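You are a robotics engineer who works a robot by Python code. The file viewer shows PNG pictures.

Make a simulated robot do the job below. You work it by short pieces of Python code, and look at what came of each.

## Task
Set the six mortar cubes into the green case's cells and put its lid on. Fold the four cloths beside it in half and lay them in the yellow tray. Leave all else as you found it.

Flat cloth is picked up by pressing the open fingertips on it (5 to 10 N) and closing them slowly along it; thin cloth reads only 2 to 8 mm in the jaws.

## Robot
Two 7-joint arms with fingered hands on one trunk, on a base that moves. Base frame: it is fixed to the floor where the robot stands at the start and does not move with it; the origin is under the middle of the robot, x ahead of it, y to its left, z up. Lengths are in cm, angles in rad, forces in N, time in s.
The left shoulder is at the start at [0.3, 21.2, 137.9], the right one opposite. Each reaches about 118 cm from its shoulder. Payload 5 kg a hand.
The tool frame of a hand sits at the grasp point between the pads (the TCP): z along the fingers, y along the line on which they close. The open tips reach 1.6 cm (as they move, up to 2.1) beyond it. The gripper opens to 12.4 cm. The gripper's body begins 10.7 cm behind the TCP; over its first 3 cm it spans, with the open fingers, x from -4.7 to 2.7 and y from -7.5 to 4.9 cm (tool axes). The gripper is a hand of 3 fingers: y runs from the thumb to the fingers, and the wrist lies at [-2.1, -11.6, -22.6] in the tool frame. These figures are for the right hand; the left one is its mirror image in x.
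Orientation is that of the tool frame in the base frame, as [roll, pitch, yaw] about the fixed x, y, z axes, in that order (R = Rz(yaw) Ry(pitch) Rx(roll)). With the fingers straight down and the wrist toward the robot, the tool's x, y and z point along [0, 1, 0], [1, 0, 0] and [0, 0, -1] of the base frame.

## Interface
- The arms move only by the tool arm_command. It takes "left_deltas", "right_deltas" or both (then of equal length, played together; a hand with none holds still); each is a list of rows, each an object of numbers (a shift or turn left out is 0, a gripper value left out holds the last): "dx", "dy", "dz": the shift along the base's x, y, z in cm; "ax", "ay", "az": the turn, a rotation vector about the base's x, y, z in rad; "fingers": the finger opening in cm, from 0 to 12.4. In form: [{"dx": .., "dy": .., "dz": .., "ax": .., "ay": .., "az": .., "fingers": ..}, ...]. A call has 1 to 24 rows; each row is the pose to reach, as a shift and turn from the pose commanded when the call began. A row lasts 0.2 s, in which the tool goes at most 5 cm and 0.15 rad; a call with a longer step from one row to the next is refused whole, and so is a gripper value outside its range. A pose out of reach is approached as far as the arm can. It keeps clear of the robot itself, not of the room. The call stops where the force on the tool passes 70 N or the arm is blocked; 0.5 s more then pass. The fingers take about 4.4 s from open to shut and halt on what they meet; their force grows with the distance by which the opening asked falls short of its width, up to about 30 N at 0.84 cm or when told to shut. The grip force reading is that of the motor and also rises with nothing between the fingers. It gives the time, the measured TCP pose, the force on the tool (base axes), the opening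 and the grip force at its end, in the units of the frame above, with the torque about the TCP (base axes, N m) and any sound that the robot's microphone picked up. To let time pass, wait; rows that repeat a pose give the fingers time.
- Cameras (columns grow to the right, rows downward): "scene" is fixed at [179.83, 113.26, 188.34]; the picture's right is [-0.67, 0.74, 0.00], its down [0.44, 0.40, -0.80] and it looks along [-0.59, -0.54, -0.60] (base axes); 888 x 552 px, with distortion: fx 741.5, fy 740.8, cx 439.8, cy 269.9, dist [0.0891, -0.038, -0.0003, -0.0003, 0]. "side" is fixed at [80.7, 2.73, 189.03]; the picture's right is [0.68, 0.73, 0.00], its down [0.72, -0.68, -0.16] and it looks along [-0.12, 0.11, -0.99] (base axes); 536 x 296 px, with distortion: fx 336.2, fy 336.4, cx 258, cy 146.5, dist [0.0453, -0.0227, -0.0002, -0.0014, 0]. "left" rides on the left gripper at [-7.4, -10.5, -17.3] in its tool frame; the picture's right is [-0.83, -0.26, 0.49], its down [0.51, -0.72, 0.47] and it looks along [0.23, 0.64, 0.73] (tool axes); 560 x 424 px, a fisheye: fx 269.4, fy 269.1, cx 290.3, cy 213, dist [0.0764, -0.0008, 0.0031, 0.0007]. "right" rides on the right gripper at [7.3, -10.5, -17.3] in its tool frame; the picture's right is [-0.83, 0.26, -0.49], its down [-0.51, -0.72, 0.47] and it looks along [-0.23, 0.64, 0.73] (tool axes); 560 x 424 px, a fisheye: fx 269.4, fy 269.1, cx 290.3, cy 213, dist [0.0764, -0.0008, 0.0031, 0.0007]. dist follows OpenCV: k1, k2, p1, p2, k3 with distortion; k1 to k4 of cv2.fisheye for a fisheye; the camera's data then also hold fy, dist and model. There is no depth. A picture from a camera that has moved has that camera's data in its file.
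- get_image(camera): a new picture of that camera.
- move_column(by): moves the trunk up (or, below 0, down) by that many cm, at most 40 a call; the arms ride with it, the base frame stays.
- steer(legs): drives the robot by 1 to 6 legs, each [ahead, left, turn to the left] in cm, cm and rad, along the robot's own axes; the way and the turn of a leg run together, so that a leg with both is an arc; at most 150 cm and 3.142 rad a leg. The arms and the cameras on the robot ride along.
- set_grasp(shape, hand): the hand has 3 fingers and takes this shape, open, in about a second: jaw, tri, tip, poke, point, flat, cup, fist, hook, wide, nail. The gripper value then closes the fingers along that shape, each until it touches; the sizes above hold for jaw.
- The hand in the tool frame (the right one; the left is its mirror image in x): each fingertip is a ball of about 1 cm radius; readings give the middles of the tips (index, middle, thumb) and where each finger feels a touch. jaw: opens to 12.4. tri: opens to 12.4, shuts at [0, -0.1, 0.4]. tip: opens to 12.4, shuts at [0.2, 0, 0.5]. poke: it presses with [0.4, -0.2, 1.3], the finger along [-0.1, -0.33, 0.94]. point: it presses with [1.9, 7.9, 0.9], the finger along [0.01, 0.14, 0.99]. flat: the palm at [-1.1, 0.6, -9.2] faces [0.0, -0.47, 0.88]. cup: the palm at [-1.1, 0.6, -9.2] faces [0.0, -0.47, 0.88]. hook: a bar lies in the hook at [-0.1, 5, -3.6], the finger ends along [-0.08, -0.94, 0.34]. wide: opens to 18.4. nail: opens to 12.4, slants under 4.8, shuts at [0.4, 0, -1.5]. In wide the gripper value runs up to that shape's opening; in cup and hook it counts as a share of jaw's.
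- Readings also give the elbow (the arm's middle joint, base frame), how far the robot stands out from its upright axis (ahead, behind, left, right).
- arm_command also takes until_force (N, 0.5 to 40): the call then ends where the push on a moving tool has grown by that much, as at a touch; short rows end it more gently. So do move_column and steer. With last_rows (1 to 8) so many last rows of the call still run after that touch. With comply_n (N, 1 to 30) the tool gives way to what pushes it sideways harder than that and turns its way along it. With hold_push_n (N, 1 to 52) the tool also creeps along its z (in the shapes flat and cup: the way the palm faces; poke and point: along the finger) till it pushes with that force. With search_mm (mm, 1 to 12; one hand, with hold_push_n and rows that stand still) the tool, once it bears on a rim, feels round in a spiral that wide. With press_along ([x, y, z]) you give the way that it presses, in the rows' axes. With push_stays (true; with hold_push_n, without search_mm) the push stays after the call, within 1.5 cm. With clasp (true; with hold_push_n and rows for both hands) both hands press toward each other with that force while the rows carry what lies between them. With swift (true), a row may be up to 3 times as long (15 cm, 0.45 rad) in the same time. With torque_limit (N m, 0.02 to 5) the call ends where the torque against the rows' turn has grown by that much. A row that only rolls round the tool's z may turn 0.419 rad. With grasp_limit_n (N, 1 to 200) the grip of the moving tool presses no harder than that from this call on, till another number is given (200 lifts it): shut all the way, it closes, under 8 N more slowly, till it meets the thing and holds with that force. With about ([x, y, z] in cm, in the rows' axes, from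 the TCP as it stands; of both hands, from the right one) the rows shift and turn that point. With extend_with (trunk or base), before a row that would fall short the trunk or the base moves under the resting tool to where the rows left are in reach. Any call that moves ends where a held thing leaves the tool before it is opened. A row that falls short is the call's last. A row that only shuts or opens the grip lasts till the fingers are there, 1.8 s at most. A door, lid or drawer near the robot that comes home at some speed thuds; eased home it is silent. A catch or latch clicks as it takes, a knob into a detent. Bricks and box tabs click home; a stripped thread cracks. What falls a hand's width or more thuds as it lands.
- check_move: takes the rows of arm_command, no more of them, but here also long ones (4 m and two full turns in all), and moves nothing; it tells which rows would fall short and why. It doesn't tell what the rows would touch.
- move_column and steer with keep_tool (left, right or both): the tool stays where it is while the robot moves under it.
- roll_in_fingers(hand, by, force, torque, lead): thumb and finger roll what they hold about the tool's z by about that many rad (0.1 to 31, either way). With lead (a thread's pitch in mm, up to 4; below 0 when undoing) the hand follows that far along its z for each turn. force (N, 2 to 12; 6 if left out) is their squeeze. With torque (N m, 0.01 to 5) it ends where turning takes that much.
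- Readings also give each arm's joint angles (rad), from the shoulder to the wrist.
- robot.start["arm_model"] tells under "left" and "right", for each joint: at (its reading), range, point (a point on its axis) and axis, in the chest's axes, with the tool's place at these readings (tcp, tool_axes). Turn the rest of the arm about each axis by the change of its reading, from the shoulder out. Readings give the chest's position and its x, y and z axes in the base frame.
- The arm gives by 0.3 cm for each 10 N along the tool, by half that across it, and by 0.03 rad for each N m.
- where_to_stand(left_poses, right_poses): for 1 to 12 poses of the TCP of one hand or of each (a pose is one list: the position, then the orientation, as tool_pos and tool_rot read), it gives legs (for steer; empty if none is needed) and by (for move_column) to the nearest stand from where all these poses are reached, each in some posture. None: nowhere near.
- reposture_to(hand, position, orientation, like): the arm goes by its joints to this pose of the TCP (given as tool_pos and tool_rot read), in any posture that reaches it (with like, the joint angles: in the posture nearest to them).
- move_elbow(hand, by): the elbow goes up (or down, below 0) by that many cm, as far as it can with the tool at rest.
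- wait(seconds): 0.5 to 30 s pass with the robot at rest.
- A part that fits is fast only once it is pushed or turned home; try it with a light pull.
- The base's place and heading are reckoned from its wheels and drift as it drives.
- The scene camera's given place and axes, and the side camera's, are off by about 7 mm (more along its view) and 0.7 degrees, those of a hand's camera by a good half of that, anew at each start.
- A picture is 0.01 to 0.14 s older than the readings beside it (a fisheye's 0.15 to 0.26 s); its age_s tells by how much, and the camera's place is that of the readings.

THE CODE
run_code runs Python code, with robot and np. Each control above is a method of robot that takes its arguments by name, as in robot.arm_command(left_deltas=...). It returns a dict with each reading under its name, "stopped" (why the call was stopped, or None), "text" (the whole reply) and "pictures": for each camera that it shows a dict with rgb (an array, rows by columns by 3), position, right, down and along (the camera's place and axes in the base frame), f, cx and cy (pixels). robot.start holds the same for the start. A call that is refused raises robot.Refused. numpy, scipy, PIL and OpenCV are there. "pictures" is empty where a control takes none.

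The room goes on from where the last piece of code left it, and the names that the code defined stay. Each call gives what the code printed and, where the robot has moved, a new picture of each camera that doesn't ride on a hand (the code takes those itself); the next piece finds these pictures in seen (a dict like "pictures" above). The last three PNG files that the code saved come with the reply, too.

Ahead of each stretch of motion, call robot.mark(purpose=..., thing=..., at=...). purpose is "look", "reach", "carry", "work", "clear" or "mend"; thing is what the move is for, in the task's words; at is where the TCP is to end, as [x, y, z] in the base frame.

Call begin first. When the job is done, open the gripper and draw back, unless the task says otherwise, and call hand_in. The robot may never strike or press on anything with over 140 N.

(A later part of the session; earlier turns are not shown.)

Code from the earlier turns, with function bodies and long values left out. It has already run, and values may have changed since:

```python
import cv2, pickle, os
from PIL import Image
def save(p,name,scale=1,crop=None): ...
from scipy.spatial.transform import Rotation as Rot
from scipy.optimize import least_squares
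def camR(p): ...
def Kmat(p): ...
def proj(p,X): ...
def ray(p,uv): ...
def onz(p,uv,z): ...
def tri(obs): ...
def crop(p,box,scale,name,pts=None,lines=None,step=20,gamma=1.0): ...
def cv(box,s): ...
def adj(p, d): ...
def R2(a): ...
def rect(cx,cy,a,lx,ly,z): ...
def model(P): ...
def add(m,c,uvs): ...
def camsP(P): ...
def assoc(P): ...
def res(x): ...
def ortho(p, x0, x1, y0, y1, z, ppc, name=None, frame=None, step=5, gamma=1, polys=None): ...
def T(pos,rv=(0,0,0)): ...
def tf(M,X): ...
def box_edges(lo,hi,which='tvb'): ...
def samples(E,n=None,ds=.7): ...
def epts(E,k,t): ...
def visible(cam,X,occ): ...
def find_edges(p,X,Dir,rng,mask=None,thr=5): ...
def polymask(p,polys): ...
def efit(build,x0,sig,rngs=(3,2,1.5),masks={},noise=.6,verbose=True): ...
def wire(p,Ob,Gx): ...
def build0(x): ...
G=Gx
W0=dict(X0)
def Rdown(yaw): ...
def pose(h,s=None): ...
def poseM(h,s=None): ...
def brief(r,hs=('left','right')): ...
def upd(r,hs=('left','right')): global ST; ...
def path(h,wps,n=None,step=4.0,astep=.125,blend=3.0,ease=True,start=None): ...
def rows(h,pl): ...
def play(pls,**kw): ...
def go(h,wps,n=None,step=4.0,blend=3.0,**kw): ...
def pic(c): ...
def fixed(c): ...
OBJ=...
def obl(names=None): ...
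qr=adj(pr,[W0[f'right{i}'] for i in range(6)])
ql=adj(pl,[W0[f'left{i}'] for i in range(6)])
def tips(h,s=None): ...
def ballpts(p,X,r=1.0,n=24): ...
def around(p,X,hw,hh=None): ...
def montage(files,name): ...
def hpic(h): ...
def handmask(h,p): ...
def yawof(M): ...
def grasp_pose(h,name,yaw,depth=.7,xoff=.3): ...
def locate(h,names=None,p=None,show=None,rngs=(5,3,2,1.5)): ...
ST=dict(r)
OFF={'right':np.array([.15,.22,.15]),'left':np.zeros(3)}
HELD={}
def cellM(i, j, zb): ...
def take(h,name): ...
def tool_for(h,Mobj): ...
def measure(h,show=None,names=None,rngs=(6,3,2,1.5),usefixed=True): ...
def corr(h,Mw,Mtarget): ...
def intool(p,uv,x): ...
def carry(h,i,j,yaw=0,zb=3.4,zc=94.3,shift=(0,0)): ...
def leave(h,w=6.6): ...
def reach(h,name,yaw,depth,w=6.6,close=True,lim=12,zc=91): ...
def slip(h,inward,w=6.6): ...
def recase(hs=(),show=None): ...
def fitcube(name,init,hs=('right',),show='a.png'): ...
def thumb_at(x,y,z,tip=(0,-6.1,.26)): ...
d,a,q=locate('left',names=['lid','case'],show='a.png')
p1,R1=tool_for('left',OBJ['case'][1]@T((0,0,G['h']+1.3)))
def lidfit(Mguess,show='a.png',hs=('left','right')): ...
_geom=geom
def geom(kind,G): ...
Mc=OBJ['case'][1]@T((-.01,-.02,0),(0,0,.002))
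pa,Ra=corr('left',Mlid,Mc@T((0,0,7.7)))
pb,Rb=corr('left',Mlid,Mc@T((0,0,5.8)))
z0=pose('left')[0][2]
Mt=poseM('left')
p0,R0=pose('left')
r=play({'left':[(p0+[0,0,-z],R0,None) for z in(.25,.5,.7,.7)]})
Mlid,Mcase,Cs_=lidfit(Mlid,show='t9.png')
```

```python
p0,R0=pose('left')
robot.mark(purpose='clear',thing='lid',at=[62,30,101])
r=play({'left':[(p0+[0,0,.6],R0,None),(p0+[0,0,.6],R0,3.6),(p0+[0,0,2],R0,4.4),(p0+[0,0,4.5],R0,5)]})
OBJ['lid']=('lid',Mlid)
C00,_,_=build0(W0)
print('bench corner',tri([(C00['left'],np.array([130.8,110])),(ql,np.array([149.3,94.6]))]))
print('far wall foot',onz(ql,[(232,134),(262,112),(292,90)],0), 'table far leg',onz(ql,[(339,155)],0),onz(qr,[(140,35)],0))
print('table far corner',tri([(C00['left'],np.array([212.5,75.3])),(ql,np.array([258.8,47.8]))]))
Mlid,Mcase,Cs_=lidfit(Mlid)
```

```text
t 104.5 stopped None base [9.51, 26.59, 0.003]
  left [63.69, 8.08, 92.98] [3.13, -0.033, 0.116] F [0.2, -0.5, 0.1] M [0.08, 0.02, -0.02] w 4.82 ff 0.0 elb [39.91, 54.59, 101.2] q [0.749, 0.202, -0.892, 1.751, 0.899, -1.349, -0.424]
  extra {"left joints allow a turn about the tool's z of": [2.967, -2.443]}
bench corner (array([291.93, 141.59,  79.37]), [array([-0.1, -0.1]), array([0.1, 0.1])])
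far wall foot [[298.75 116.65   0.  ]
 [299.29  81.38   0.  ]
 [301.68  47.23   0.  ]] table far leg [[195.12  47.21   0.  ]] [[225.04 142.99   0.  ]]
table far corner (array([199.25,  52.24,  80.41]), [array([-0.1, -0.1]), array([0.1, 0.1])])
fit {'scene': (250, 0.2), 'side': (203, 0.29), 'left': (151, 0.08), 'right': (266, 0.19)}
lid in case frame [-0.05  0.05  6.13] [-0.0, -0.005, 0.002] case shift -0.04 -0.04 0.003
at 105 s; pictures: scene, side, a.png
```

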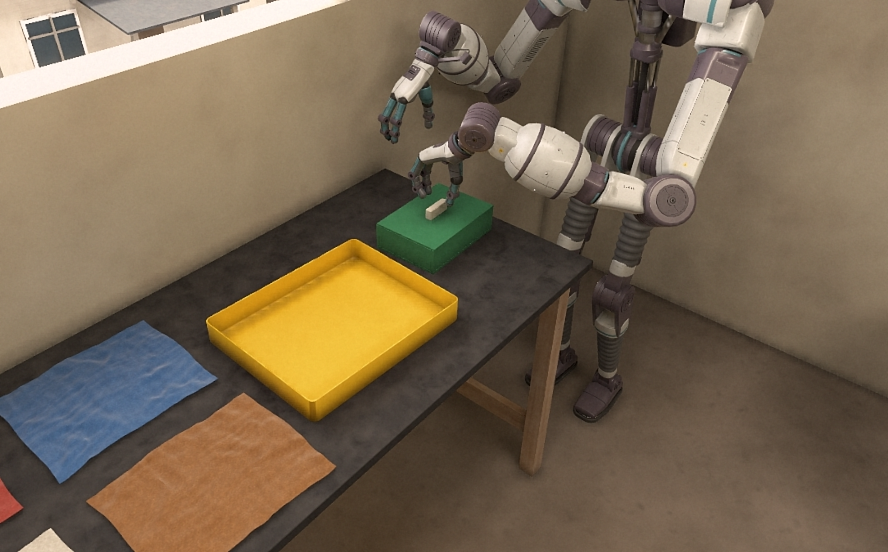

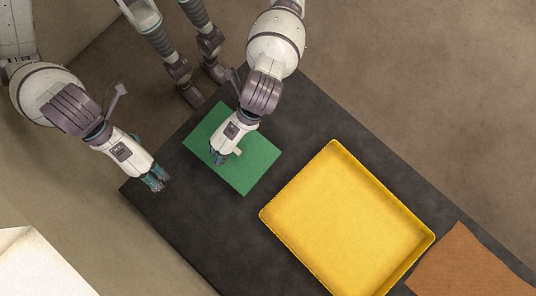

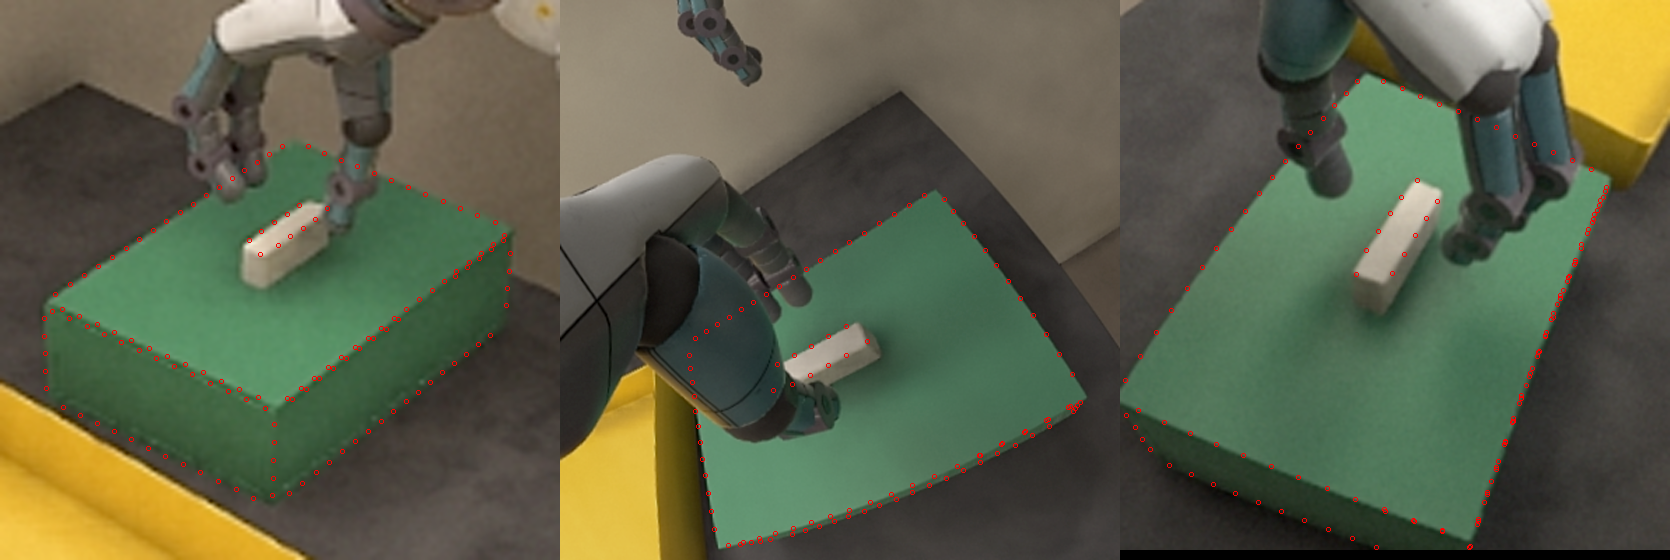

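```python
AM=robot.start['arm_model']
def fk(h,q):
    m=AM[h];M=np.eye(4);pts=[]
    for i in range(7):
        p=np.array(m['point'][i]);a=np.array(m['axis'][i]);a=a/np.linalg.norm(a);pts.append(tf(M,p)[0])
        Ri=Rot.from_rotvec(a*(q[i]-m['at'][i])).as_matrix();D=np.eye(4);D[:3,:3]=Ri;D[:3,3]=p-Ri@p;M=M@D
    Tt=np.eye(4);u,s,vt=np.linalg.svd(np.array(m['tool_axes']).T);Tt[:3,:3]=u@vt;Tt[:3,3]=m['tcp']
    return M@Tt,np.array(pts)
def chestM(s=None):
    s=s or ST;M=np.eye(4);M[:3,:3]=np.array(s['chest axes']).T;M[:3,3]=s['chest position'];return M
print((chestM()@fk('left',ST['left_joint angles'])[0])[:3,3],ST['left_tool_pos'])
CH0=np.linalg.inv(T((*ST['robot x, y, heading'][:2],0),(0,0,ST['robot x, y, heading'][2])))@chestM()
TA=.0642;TB=T((43.39,42.22,0),(0,0,TA))
def tb(u,v,z): return tf(TB,[u,-v,z])[0]          # u along the table, v toward the wall
def uv(X): Y=tf(np.linalg.inv(TB),X);return Y*[1,-1,1]
def ik(h,base,p,R,q0=None,pref=None):
    C=T((base[0],base[1],0),(0,0,base[2]))@CH0;Mg=np.linalg.inv(C)@T(p,R.as_rotvec());rg=np.array(AM[h]['range'])
    pref=np.array([.5,.45,-.3,1.6,.5,-1.3,0]) if pref is None else pref
    def f(q):
        M,_=fk(h,q);return np.r_[M[:3,3]-Mg[:3,3],30*Rot.from_matrix(M[:3,:3]@Mg[:3,:3].T).as_rotvec(),(q-pref)*np.array([.02,.3,.05,.02,.03,.1,.03])]
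    s=least_squares(f,pref if q0 is None else q0,bounds=(rg[:,0]+.02,rg[:,1]-.02));M,pts=fk(h,s.x)
    return s.x,np.linalg.norm(s.fun[:6]),tf(C,pts)
print('cloth corners',uv([[129.2,18.5,0],[128.2,44.7,0],[160.75,20.5,0],[131.2,-14.1,0],[162,14,0],[167.9,14.5,0],[166.7,21.2,0],[198,49.5,0],[200,-10.5,0]]))
print('tray',uv([[83.3,33.8,0],[84,0,0],[125.6,.8,0],[124.8,34.7,0]]))
def show(base,lst):
    b=tb(base[0],base[1],0);B=(b[0],b[1],TA+base[2])
    for nm,h,u,v,yaw in lst:
        q,e,pts=ik(h,B,tb(u,v,82),Rdown(TA+yaw));print(nm,h,'err %.1f'%e,q,'elbow',uv(pts[3])[0].round(0))
def opp(nm,u,vc,far='right',o=8):
    return [(nm,'right',u,vc+(o if far=='right' else -o),0),(nm,'left',u,vc-(o if far=='right' else -o),np.pi)]
show((85,-24,-1.35),opp('orange',101,16)+opp('blue',101,49)+opp('tray1',48,28)+opp('tray2',64,28))
```

```text
[63.66  8.01 93.08] [63.69, 8.08, 92.98]
cloth corners [[ 84.11  29.18   0.  ]
 [ 84.79   2.97   0.  ]
 [115.72  29.2    0.  ]
 [ 84.02  61.84   0.  ]
 [116.56  35.77   0.  ]
 [122.48  35.65   0.  ]
 [121.71  28.89   0.  ]
 [154.76   2.65   0.  ]
 [152.91  62.66   0.  ]]
tray [[39.29 10.96  0.  ]
 [37.82 44.74  0.  ]
 [79.38 46.61  0.  ]
 [80.76 12.73  0.  ]]
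orange right err 0.0 [ 0.51  0.42 -0.8   1.84  0.89 -1.22 -0.51] elbow [52.  4. 98.]
orange left err 0.0 [ 0.08  0.48 -0.39  2.12  1.05 -1.59 -1.1 ] elbow [127. -31.  95.]
blue right err 0.0 [ 1.12  0.21 -1.04  0.72  1.52 -1.06 -1.15] elbow [ 66.  23. 114.]
blue left err 0.0 [ 0.9   0.38 -0.93  1.24  1.42 -1.32 -1.24] elbow [128.   2. 107.]
tray1 right err 0.0 [ 0.24  0.52  0.31  1.51  1.12 -1.8  -1.51] elbow [42. -5. 98.]
tray1 left err 0.0 [ 0.88 -0.18 -1.46  1.36  0.97 -1.01 -0.37] elbow [101.   6. 105.]
tray2 right err 0.0 [ 0.26  0.49  0.03  1.66  1.13 -1.63 -1.24] elbow [44. -5. 97.]
tray2 left err 0.0 [ 0.85  0.14 -1.38  1.66  1.01 -1.07 -0.44] elbow [116.   3. 103.]
at 105 s; pictures: none, as the robot has not moved
```

```python
def P6(u,v,z,yaw): return [round(float(x),3) for x in np.r_[tb(u,v,z),Rdown(TA+yaw).as_euler('xyz')]]
def ws(lst):
    r=robot.where_to_stand(right_poses=[P6(u,v+8,z,0) for u,v,z in lst],left_poses=[P6(u,v-8,z,np.pi) for u,v,z in lst]);print(r['text'][:400])
    if r.get('legs'):
        x,y,a=ST['robot x, y, heading']
        for f,l,t in r['legs']:
            if abs(t)>1e-6: f,l=(f*np.sin(t)-l*(1-np.cos(t)))/t,(f*(1-np.cos(t))+l*np.sin(t))/t
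            x+=f*np.cos(a)-l*np.sin(a);y+=f*np.sin(a)+l*np.cos(a);a+=t
        print(uv([x,y,0]),a-TA)
ws([(100.3,16,82),(100.3,49,82),(100.3,49,100),(47,29,82),(64,29,82),(78,29,100)])
for base in[(80,-24,-1.4),(82,-23,-1.45)]:
    print(base);show(base,opp('orange',100.3,16)+opp('blue',100.3,49)+opp('tray1',47,29))
```

```text
legs: [[90.0, 30.0, 0.0], [0.0, 0.0, -1.047]]
by: -20.0
[[ 56.85 -11.02   0.  ]] -1.1082
(80, -24, -1.4)
orange right err 0.0 [ 0.66  0.38 -1.    1.76  0.92 -1.14 -0.42] elbow [ 49.   7. 100.]
orange left err 0.0 [ 0.    0.49 -0.22  2.12  1.09 -1.63 -1.18] elbow [122. -32.  95.]
blue right err 0.0 [ 1.2   0.04 -1.13  0.49  1.6  -1.03 -1.23] elbow [ 68.  22. 117.]
blue left err 0.0 [ 0.81  0.43 -0.74  1.26  1.35 -1.41 -1.3 ] elbow [123.   0. 106.]
tray1 right err 0.0 [ 0.31  0.51  0.16  1.51  1.13 -1.75 -1.45] elbow [37. -5. 98.]
tray1 left err 0.0 [ 0.9  -0.06 -1.44  1.45  0.99 -1.01 -0.36] elbow [100.   8. 105.]
(82, -23, -1.45)
orange right err 0.0 [ 0.66  0.38 -1.02  1.78  0.93 -1.15 -0.45] elbow [ 49.   7. 100.]
orange left err 0.0 [-0.06  0.49 -0.2   2.17  1.06 -1.61 -1.15] elbow [124. -31.  95.]
blue right err 0.0 [ 1.19  0.04 -1.16  0.56  1.61 -1.04 -1.21] elbow [ 67.  22. 116.]
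blue left err 0.0 [ 0.74  0.44 -0.65  1.34  1.29 -1.43 -1.25] elbow [125.   1. 104.]
tray1 right err 0.0 [ 0.34  0.51  0.12  1.48  1.13 -1.76 -1.47] elbow [39. -5. 98.]
tray1 left err 0.0 [ 0.9  -0.06 -1.44  1.45  0.96 -1.   -0.3 ] elbow [101.  10. 105.]
at 105 s; pictures: scene, side
```

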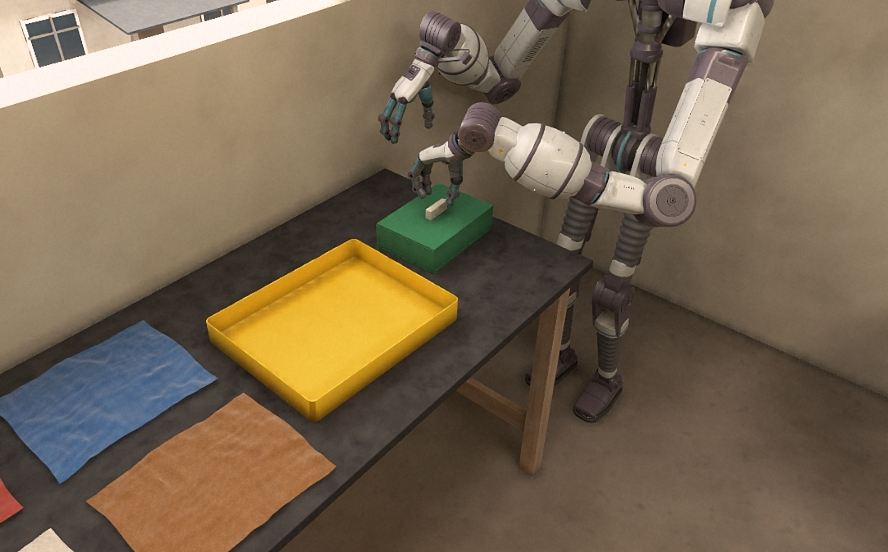

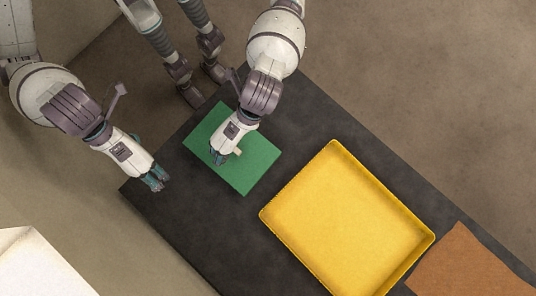

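```python
def baseM(s=None):
    x,y,a=(s or ST)['robot x, y, heading'];return T((x,y,0),(0,0,a))
def standM(b):
    p=tb(b[0],b[1],0);return T(p,(0,0,TA+b[2]))
def virt(b,p,R):
    M=baseM()@np.linalg.inv(standM(b))@T(p,R.as_rotvec());return M[:3,3],Rot.from_matrix(M[:3,:3]),None
def pair(u,v,z,o=8,da=0):
    c=tb(u,v,z);a=TA+da;w=np.array([-np.sin(a),np.cos(a),0])
    return {'right':(c-o*w,Rdown(a)),'left':(c+o*w,Rdown(a+np.pi))}
def vcheck(b,seq,pre=True):
    L={h:[virt(b,*pair(*s)[h]) for s in seq] for h in('left','right')}
    if pre:
        L['left'].insert(0,(np.array([50,38,101.]),Rdown(-1.6),None));L['right'].insert(0,(np.array([66,0,101.]),Rdown(.6),None))
    r=robot.check_move(left_deltas=rows('left',L['left']),right_deltas=rows('right',L['right']));print(b,seq,'\n',r['text'][:900]);return r
A=(82,-23,-1.38)
r=vcheck(A,[(100.3,16,100),(100.3,16,82),(100.3,16,104),(60,29,104),(60,29,94),(47,29,82)])
r=vcheck(A,[(100.3,16,100),(100.3,49,95),(100.3,49,82),(100.3,49,104),(78,29,104),(64,29,82)])
```

```text
(82, -23, -1.38) [(100.3, 16, 100), (100.3, 16, 82), (100.3, 16, 104), (60, 29, 104), (60, 29, 94), (47, 29, 82)] 
 every row is in reach
left fingertips at the last pose, as now bent (base frame): [[44.8, -19.3, 81.5], [47.2, -19.7, 81.5], [46.9, -12.5, 81.6]]
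right fingertips at the last pose, as now bent (base frame): [[62.2, -13.0, 81.4], [64.6, -13.4, 81.4], [60.7, -25.1, 81.6]]
(82, -23, -1.38) [(100.3, 16, 100), (100.3, 49, 95), (100.3, 49, 82), (100.3, 49, 104), (78, 29, 104), (64, 29, 82)] 
 every row is in reach
left fingertips at the last pose, as now bent (base frame): [[48.0, -2.6, 81.5], [50.4, -3.0, 81.5], [50.1, 4.2, 81.6]]
right fingertips at the last pose, as now bent (base frame): [[65.3, 3.7, 81.4], [67.8, 3.3, 81.4], [63.9, -8.4, 81.6]]
at 105 s; pictures: scene, side
```

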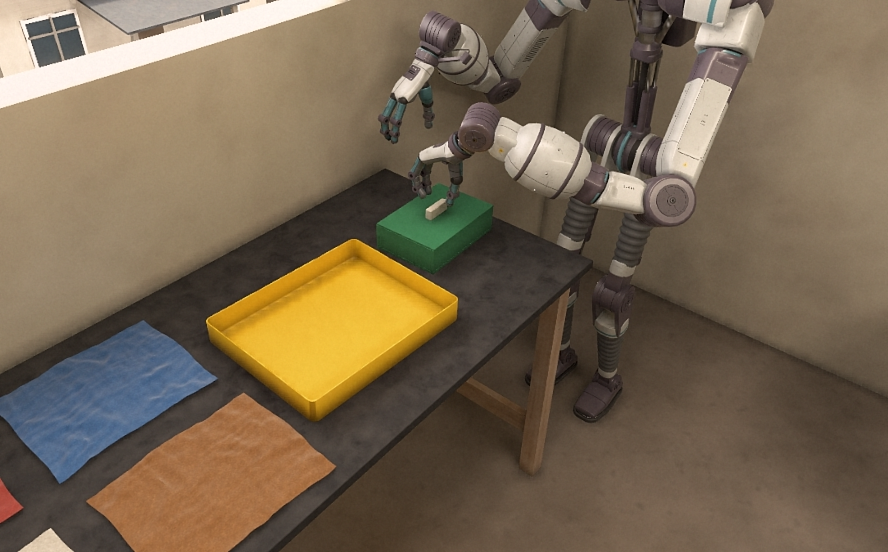

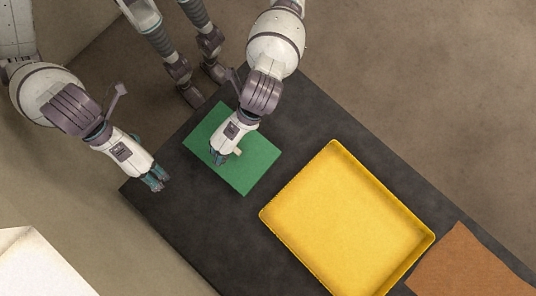

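```python
SC_before=fixed('scene')
tg={h:virt(A,*pair(100.3,16,98)[h]) for h in('left','right')};print({h:v[0] for h,v in tg.items()})
robot.mark(purpose='clear',thing='lid',at=tg['left'][0].round(1).tolist())
pl_l=path('left',[([61,15,99],Rdown(-1.5),6),([47,33,99],Rdown(-1.7),6),(tg['left'][0],tg['left'][1],6)],n=17)
pl_r=path('right',[([58,-5,100],Rdown(0),9),([64,10,100],Rdown(.4),7),([62,26,99],Rdown(1.1),6),(tg['right'][0],tg['right'][1],6)],n=17)
def handpts(h,p,R):
    sx=1 if h=='right' else -1
    return p+R.apply([[sx*a,b,c] for a,b,c in[(0,5,0),(-1.5,6,-4),(1,6,-3),(0,-5,0),(0,2,-10),(0,-6,-10),(-1,-7,-16),(-2,-11.6,-22.6),(7.3,-10.5,-17.3)]])
print([round(float(np.linalg.norm(handpts('left',a[0],a[1])[:,None]-handpts('right',b[0],b[1])[None],axis=2).min()),1) for a,b in zip(pl_l,pl_r)])
print(robot.check_move(left_deltas=rows('left',pl_l),right_deltas=rows('right',pl_r))['text'][:200])
r=play({'left':pl_l,'right':pl_r})
print(r['stands out'])
```

```text
{'left': array([43.38, 38.78, 98.  ]), 'right': array([59.1 , 35.79, 98.  ])}
[13.7, 12.0, 10.2, 8.4, 7.7, 8.2, 7.7, 7.8, 8.5, 9.4, 10.5, 11.8, 13.1, 13.8, 14.0, 14.1, 14.2]
every row is in reach
left fingertips at the last pose, as now bent (base frame): [[42.0, 35.5, 97.5], [44.4, 35.1, 97.5], [44.1, 42.3, 97.6]]
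right fingertips at the last pose, as now bent (base fram
t 109.0 stopped None base [9.51, 26.59, 0.003]
  left [43.46, 38.81, 98.01] [3.14, -0.005, -0.188] F [0.0, -0.4, 0.3] M [0.1, -0.01, -0.03] w 5.84 ff 0.0 elb [21.71, 83.7, 108.6] q [0.398, 0.894, -0.565, 2.365, 1.405, -1.408, -0.737]
  right [59.06, 35.77, 97.93] [-3.135, 0.003, 2.948] F [0.3, 0.3, -0.4] M [0.0, 0.05, 0.03] w 6.06 ff 0.1 elb [33.7, -4.0, 97.4] q [0.586, 0.243, -0.654, 2.014, 0.857, -1.604, -0.391]
  extra {"left joints allow a turn about the tool's z of": [1.92, -0.524], "right joints allow a turn about the tool's z of": [1.222, -3.142]}
[55.0, 26.0, 66.0, 39.0]
at 109 s; pictures: scene, side
```

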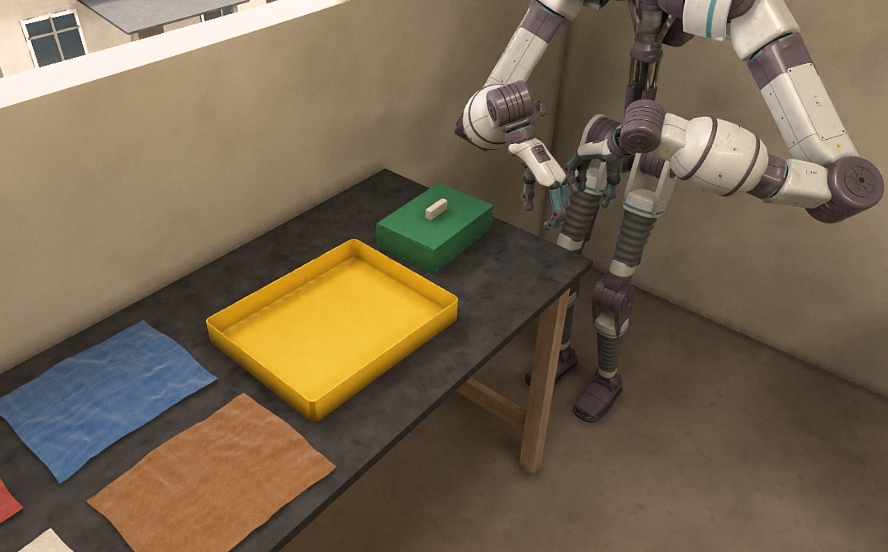

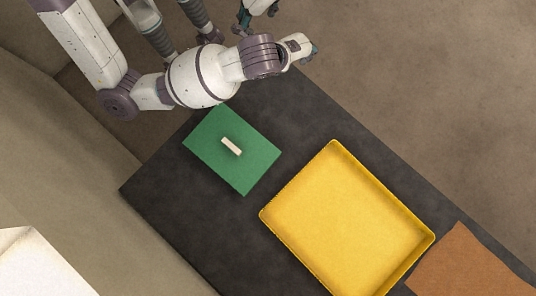

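```python
def legs_to(poses):
    x,y,a=ST['robot x, y, heading'];out=[]
    for X,Y,Aa in poses:
        t=Aa-a;d=R2(-a)@[X-x,Y-y]
        if abs(t)>1e-4: d=np.linalg.solve(np.array([[np.sin(t),-(1-np.cos(t))],[1-np.cos(t),np.sin(t)]])/t,d)
        out.append([round(float(d[0]),2),round(float(d[1]),2),round(float(t),4)]);x,y,a=X,Y,Aa
    return out
b=tb(A[0],A[1]-.5,0);lg=legs_to([(34,76,-.7),(b[0],b[1],TA+A[2])]);print(lg,b)
robot.mark(purpose='reach',thing='cloth',at=pair(100.3,16,98)['right'][0].round(1).tolist())
r=upd(robot.steer(legs=lg))
qr=hpic('right');ql=hpic('left');crop(qr,(0,0,560,424),1.5,'t1.png',step=0);crop(ql,(0,0,560,424),1.5,'t2.png',step=0);montage(['t2.png','t1.png'],'a.png')
```

```text
[[6.27, 55.95, -0.703], [52.99, 74.34, -0.6158]] [123.71  70.93   0.  ]
t 120.8 stopped None base [122.57, 72.19, -1.281]
  left [143.8, 43.54, 98.0] [3.14, -0.004, -1.466] F [-0.2, 0.1, -0.1] M [-0.02, -0.03, 0.0] w 5.84 ff 0.1 elb [180.5, 77.3, 108.61] q [0.398, 0.892, -0.567, 2.367, 1.405, -1.408, -0.737]
  right [145.46, 27.69, 97.9] [-3.133, 0.004, 1.67] F [0.2, -0.5, -0.6] M [0.11, -0.02, 0.06] w 6.06 ff 0.2 elb [99.99, 40.4, 97.4] q [0.586, 0.243, -0.654, 2.014, 0.857, -1.606, -0.389]
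at 121 s; pictures: scene, side, a.png
```

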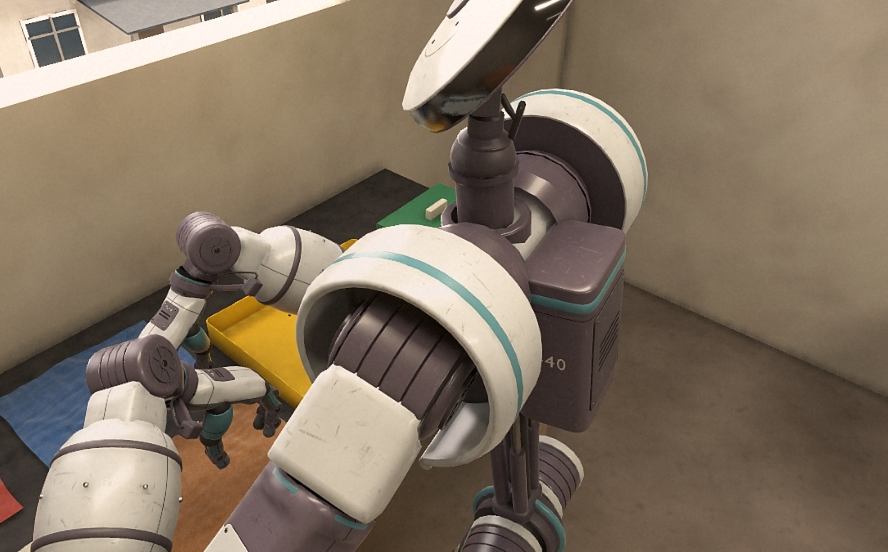

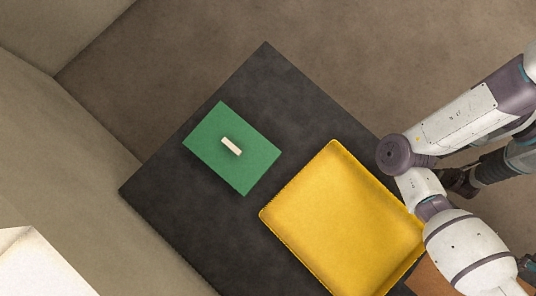

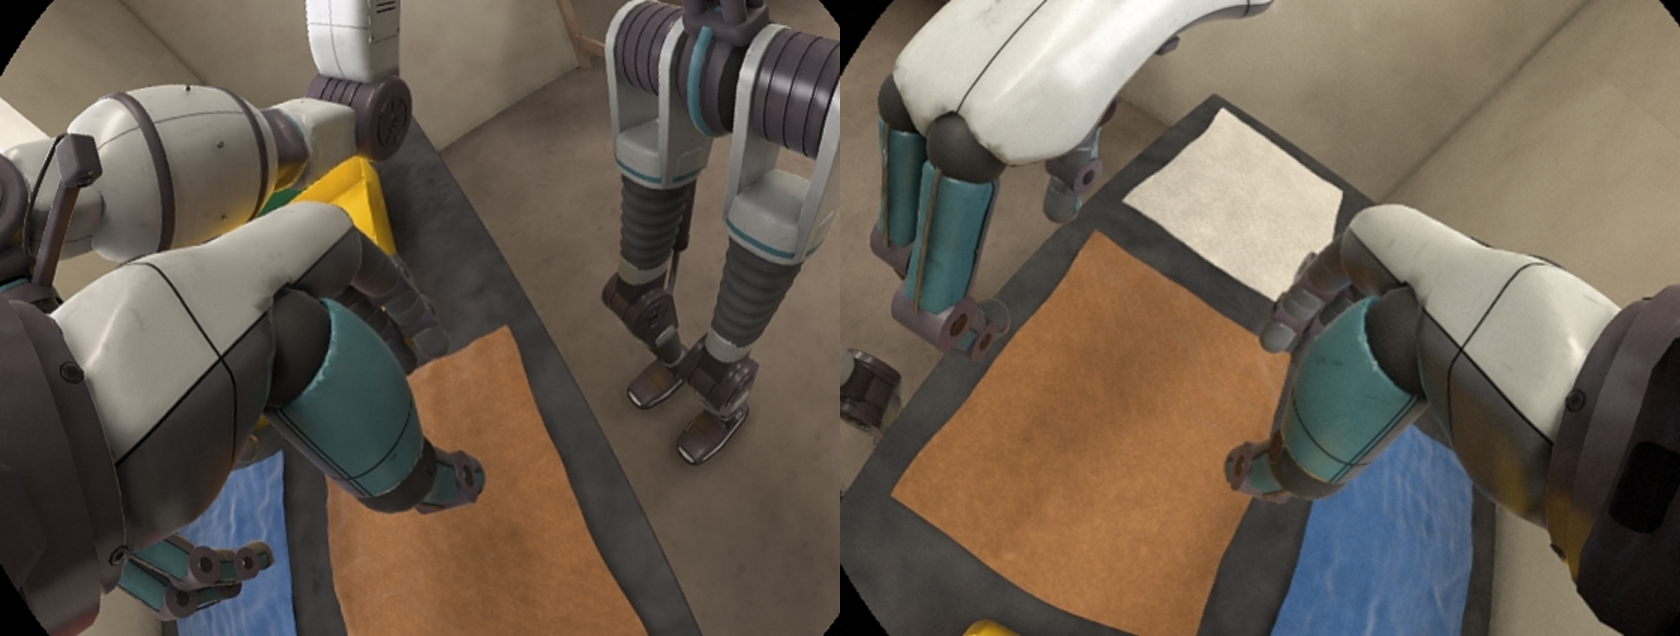

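```python
def tortho(p,u0,u1,v0,v1,z=80.3,ppc=10,step=5,gamma=1,polys=None):
    # table-frame top view: right = +u, down = +v (toward the wall)
    return ortho(p,u0,u1,-v1,-v0,z,ppc,frame=np.array([43.39,42.22,TA]),step=step,gamma=gamma,polys=polys)
ims=[tortho(p,76,130,-4,68) for p in(SC_before,qr,ql)]
Image.fromarray(np.hstack(ims)).save('a.png')
```

```text
at 121 s; pictures: a.png
```

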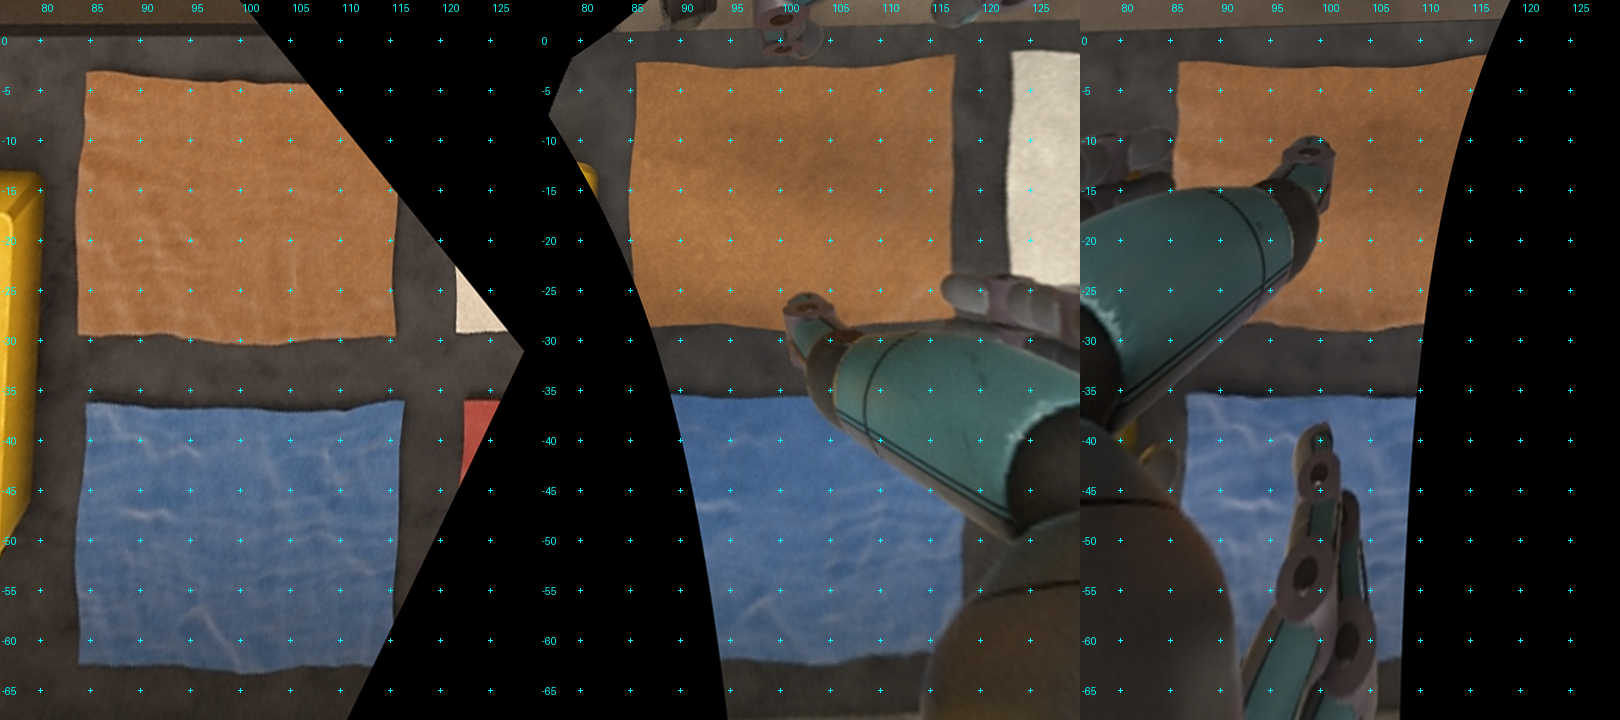

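```python
def hpose(u,v,z,h,a,tilt=0.):
    return tb(u,v,z),Rdown(TA+a+(np.pi if h=='left' else 0))*Rot.from_rotvec([tilt,0,0])
def both(fn,**kw): return play({h:fn(h) for h in('left','right')},**kw)
PIN={'left':(101.35,7.6),'right':(101.15,23.4)};AN=0.0
robot.mark(purpose='reach',thing='cloth',at=tb(*PIN['right'],81.8).round(1).tolist())
def f(h):
    p,R=hpose(*PIN[h],82.4,h,AN,-.012);return path(h,[(p+[0,0,5],R,6),(p,R,6)],n=7)
both(f)
def press(N=7,n=5):
    r=robot.arm_command(left_deltas=[{}]*n,right_deltas=[{}]*n,hold_push_n=N);upd(r);return r
r=press()
for h in('left','right'): print(h,r[h+'_fingertips'],pose(h)[1].inv().apply(r[h+'_moment']))
```

```text
t 123.1 stopped None base [122.55, 72.19, -1.281]
  left [144.98, 41.05, 82.7] [3.133, -0.002, -1.501] F [-0.4, 0.1, 0.2] M [-0.03, -0.07, 0.01] w 5.9 ff 0.0 elb [177.39, 79.09, 104.9] q [0.302, 0.824, -0.679, 2.089, 1.299, -1.271, -1.035]
  right [145.8, 25.25, 82.8] [3.131, 0.005, 1.634] F [0.3, -0.1, -0.2] M [0.03, 0.02, 0.03] w 6.06 ff 0.1 elb [97.61, 45.3, 94.89] q [0.461, 0.262, -0.686, 1.789, 0.791, -1.321, -0.578]
  extra {"left joints allow a turn about the tool's z of": [2.094, -2.269], "right joints allow a turn about the tool's z of": [1.222, -3.142]}
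t 124.6 stopped None base [122.55, 72.19, -1.281]
  left [144.94, 41.03, 81.79] [3.136, -0.002, -1.501] F [0.0, 0.1, 5.2] M [0.03, -0.28, -0.02] w 5.94 ff 0.0 elb [177.1, 79.1, 104.71] q [0.298, 0.817, -0.688, 2.073, 1.286, -1.264, -1.044]
  right [145.8, 25.24, 81.48] [3.133, 0.005, 1.634] F [0.7, -0.5, 3.1] M [0.03, 0.19, 0.06] w 6.06 ff 0.0 elb [97.51, 45.6, 94.8] q [0.456, 0.262, -0.693, 1.768, 0.787, -1.3, -0.592]
  extra {'left_mean force': [-0.06, 0.27, 1.68], 'right_mean force': [0.45, -0.49, 0.4], "left joints allow a turn about the tool's z of": [2.094, -2.269], "right joints allow a turn about the tool's z of": [1.222, -3.142]}
left [[-0.78, 3.89, 0.43], [1.5, 4.04, 0.49], [-0.01, -4.08, 0.34]] [ 0.28 -0.01  0.02]
right [[0.7, 4.02, 0.52], [-1.45, 4.05, 0.4], [0.03, -4.06, 0.25]] [ 0.19  0.04 -0.06]
at 125 s; pictures: scene, side
```

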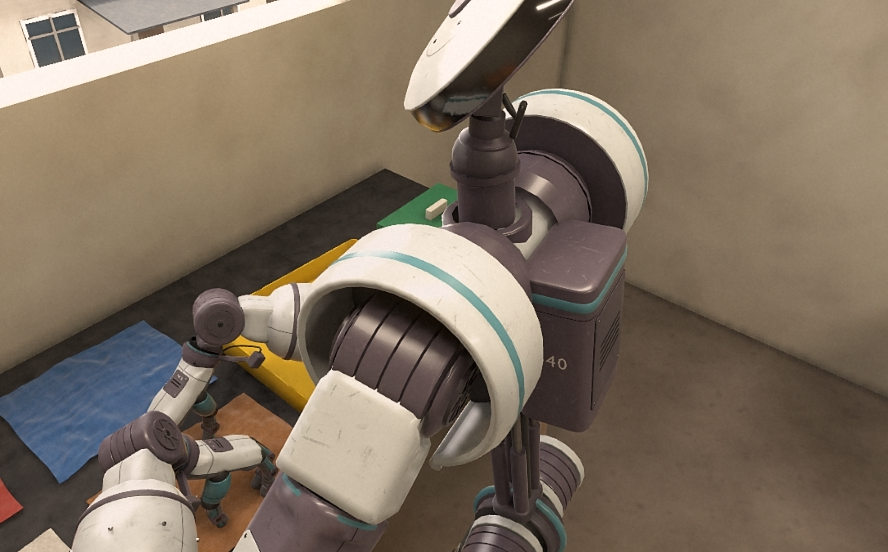

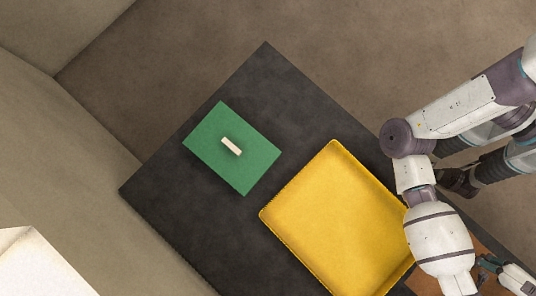

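```python
def tiltrow(h,t,f=None,**kw):
    a=pose(h)[1].apply([t,0,0]);row=dict(ax=float(a[0]),ay=float(a[1]),az=float(a[2]),**kw)
    if f is not None: row['fingers']=float(f)
    return row
def bal(r):
    for h in('left','right'):
        Ri=pose(h)[1].inv();F=Ri.apply(r[h+'_contact_force']);M=Ri.apply(r[h+'_moment']);print(h,'tips',r[h+'_fingertips'],'F',F,'M',M,'centre of push y',round(100*M[0]/min(F[2],-.5),1))
r=robot.arm_command(**{h+'_deltas':[tiltrow(h,.025)]*4 for h in('left','right')},hold_push_n=7);upd(r);bal(r)
qr=hpic('right');ql=hpic('left')
Image.fromarray(np.hstack([tortho(p,80,122,-2,34,ppc=16,polys=[uv(tips(h))[:,:2]*[1,-1] for h in('left','right')]) for p in(qr,ql)])).save('a.png')
```

```text
t 125.9 stopped None base [122.55, 72.19, -1.281]
  left [144.83, 40.97, 81.75] [-3.134, -0.007, -1.504] F [0.9, -0.9, 7.9] M [-0.05, 0.05, 0.04] w 5.95 ff 0.0 elb [176.99, 78.91, 104.6] q [0.304, 0.813, -0.695, 2.079, 1.272, -1.269, -1.037]
  right [145.87, 25.23, 81.55] [-3.138, 0.006, 1.632] F [-0.1, -1.5, 7.9] M [0.14, -0.28, 0.0] w 5.95 ff 0.0 elb [97.79, 45.4, 94.82] q [0.461, 0.258, -0.696, 1.766, 0.778, -1.311, -0.581]
  extra {'left_mean force': [0.72, -0.79, 7.16], 'left_touch': [[-1.35, 4.08, 1.62], None, None], 'right_mean force': [0.34, -1.27, 8.01], "left joints allow a turn about the tool's z of": [1.92, -2.094], "right joints allow a turn about the tool's z of": [1.222, -3.142]}
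left tips [[-0.9, 3.9, 0.58], [1.49, 3.93, 0.47], [-0.01, -4.08, 0.34]] F [ 1.01 -0.9  -7.89] M [-0.05  0.05 -0.04] centre of push y 0.7
right tips [[0.8, 3.94, 0.47], [-1.49, 3.97, 0.49], [0.03, -4.06, 0.25]] F [-1.54 -0.22 -7.89] M [-0.29  0.12  0.  ] centre of push y 3.7
at 126 s; pictures: scene, side, a.png
```

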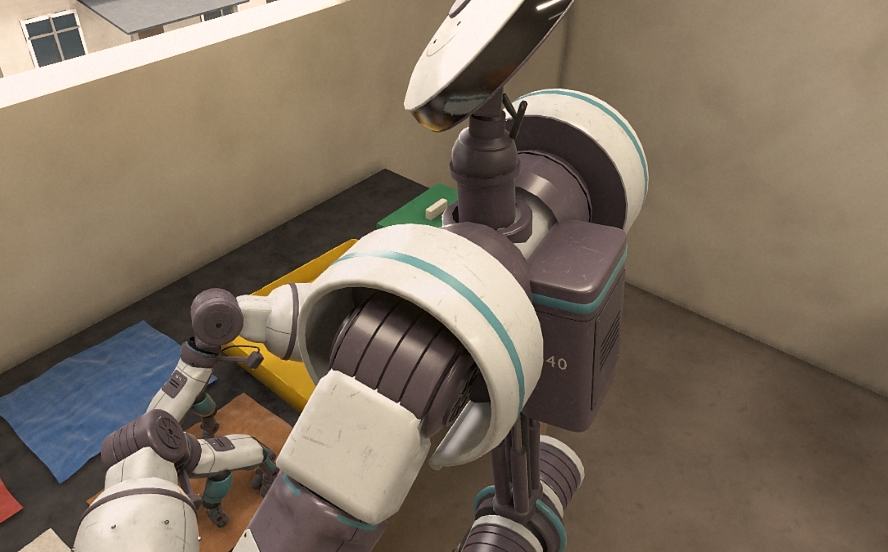

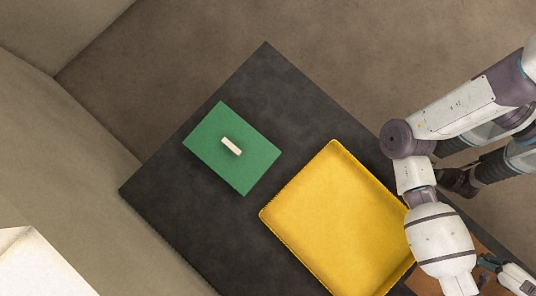

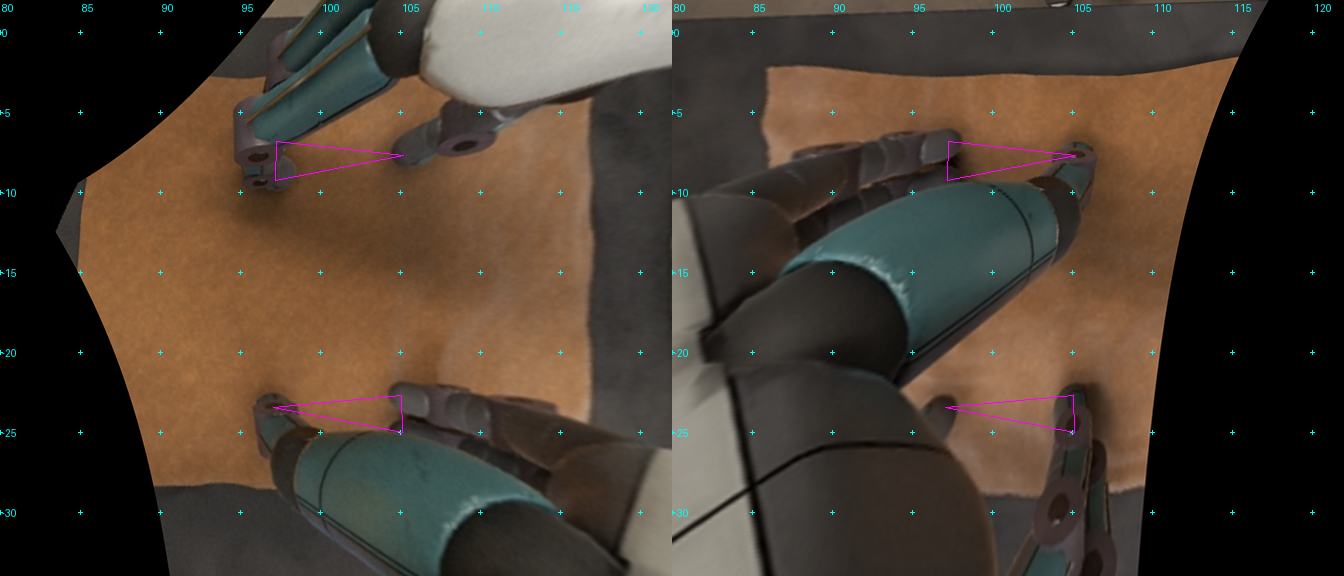

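```python
robot.mark(purpose='work',thing='cloth',at=tb(*PIN['right'],81.6).round(1).tolist())
ws_=[5.5,5.0,4.5,4.0,3.5,3.0,2.5,2.0,1.5,0,0]
r=robot.arm_command(left_deltas=[tiltrow('left',0,f) for f in ws_],right_deltas=[tiltrow('right',-.009,f) for f in ws_],hold_push_n=7,grasp_limit_n=20);upd(r);bal(r)
def hands(name='a.png',s=1.5,gamma=.85):
    global qr,ql
    qr=hpic('right');ql=hpic('left');crop(qr,(0,0,560,424),s,'t1.png',step=0,gamma=gamma);crop(ql,(0,0,560,424),s,'t2.png',step=0,gamma=gamma);montage(['t2.png','t1.png'],name)
hands()
```

```text
t 127.2 stopped stopped in row 2 (left hand): the held thing left the tool; the commanded pose is now the measured one base [122.56, 72.19, -1.281]
  left [144.94, 41.04, 81.77] [-3.135, -0.007, -1.508] F [2.1, 0.5, 3.6] M [-0.09, 0.01, 0.02] w 4.78 ff 0.0 elb [177.09, 78.99, 104.62] q [0.304, 0.817, -0.695, 2.08, 1.272, -1.267, -1.04]
  right [145.88, 25.23, 81.57] [3.14, 0.009, 1.63] F [0.3, -0.2, 0.2] M [0.06, 0.05, 0.04] w 3.22 ff 19.3 elb [97.6, 45.49, 94.79] q [0.457, 0.26, -0.696, 1.77, 0.778, -1.306, -0.581]
  extra {"left joints allow a turn about the tool's z of": [1.92, -2.094], "right joints allow a turn about the tool's z of": [1.222, -3.142], 'stopped in row 2 (left hand)': 'the held thing left the tool; the commanded pose is now the measured one'}
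left tips [[-0.87, 3.51, 0.49], [1.47, 3.33, 0.51], [0.04, -3.57, 0.45]] F [-0.34 -2.15 -3.59] M [-0.02  0.09 -0.02] centre of push y 0.4
right tips [[0.92, 1.75, 0.2], [-1.61, 2.49, 0.29], [0.18, -0.98, -0.13]] F [-0.22  0.29 -0.2 ] M [ 0.05  0.06 -0.04] centre of push y -9.2
at 127 s; pictures: scene, side, a.png
```

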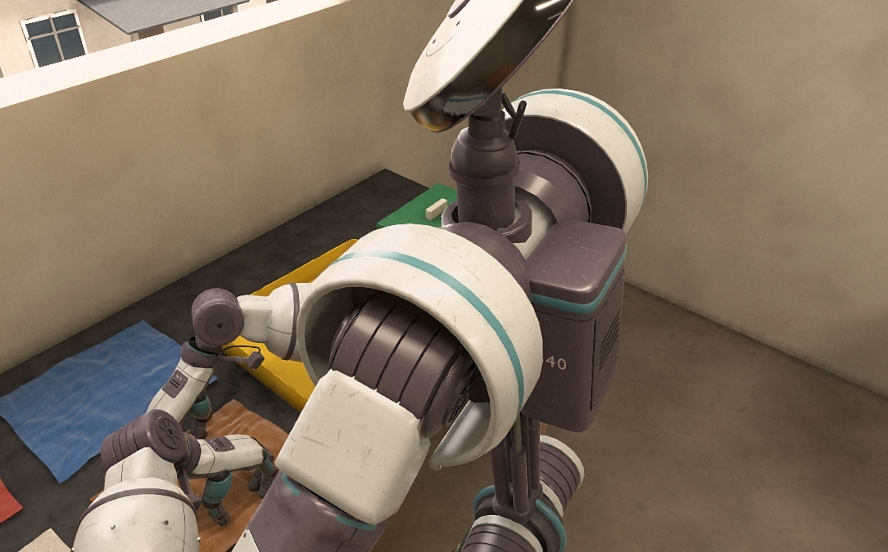

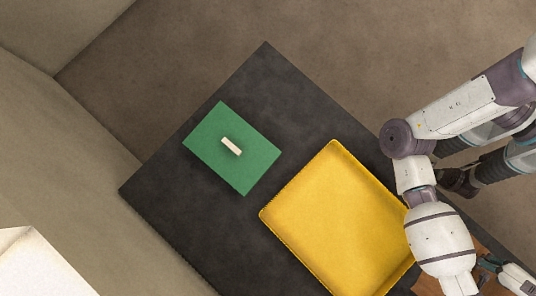

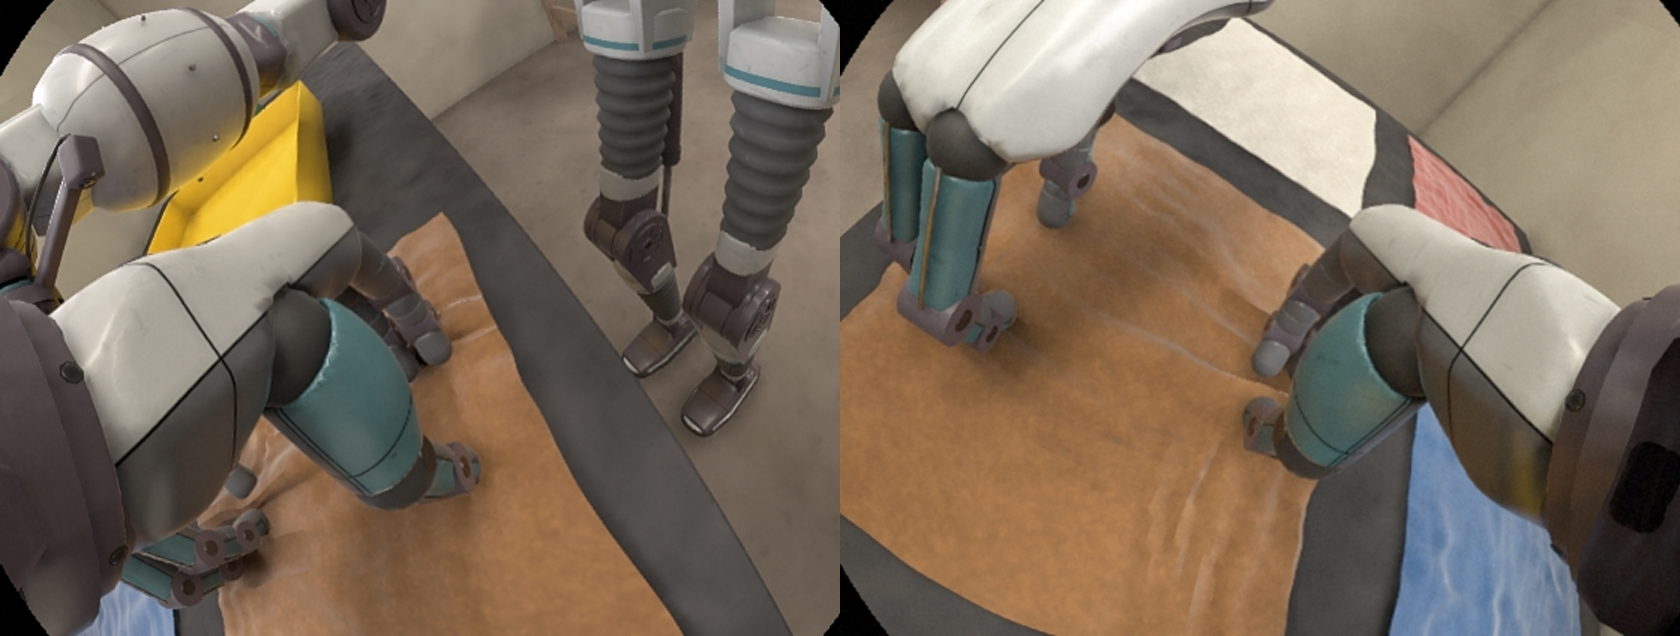

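```python
print(r['text'][:1500])
Image.fromarray(np.hstack([tortho(p,80,122,-2,34,ppc=18,polys=[uv(tips(h))[:,:2]*[1,-1] for h in('left','right')]) for p in(qr,ql)])).save('a.png')
crop(qr,(200,170,380,400),4,'t1.png',step=0,gamma=.7);crop(ql,(100,180,340,410),4,'t2.png',step=0,gamma=.7);montage(['t2.png','t1.png'],'b.png')
```

```text
t: 127.2
left_tool_pos: [144.94, 41.04, 81.77]
left_tool_rot: [-3.135, -0.007, -1.508]
left_contact_force: [2.1, 0.5, 3.6]
left_moment: [-0.09, 0.01, 0.02]
left_width: 4.78
left_finger_force: 0.0
left_shape: jaw
left_fingertips: [[-0.87, 3.51, 0.49], [1.47, 3.33, 0.51], [0.04, -3.57, 0.45]]
left_joint angles: [0.304, 0.817, -0.695, 2.08, 1.272, -1.267, -1.04]
left_elbow: [177.09, 78.99, 104.62]
right_tool_pos: [145.88, 25.23, 81.57]
right_tool_rot: [3.14, 0.009, 1.63]
right_contact_force: [0.3, -0.2, 0.2]
right_moment: [0.06, 0.05, 0.04]
right_width: 3.22
right_finger_force: 19.3
right_shape: jaw
right_fingertips: [[0.92, 1.75, 0.2], [-1.61, 2.49, 0.29], [0.18, -0.98, -0.13]]
right_joint angles: [0.457, 0.26, -0.696, 1.77, 0.778, -1.306, -0.581]
right_elbow: [97.6, 45.49, 94.79]
left joints allow a turn about the tool's z of: [1.92, -2.094]
right joints allow a turn about the tool's z of: [1.222, -3.142]
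trunk travel left (down, up): [-56.4, -0.1]
robot x, y, heading: [122.56, 72.19, -1.281]
stands out: [58.0, 26.0, 64.0, 40.0]
chest position: [121.75, 74.02, 138.16]
chest axes: [[0.2858, -0.9515, -0.1138], [0.9577, 0.2877, -0.0001], [0.0329, -0.1089, 0.9935]]
stopped in row 2 (left hand): the held thing left the tool; the commanded pose is now the measured one
at 127 s; pictures: a.png, b.png
```

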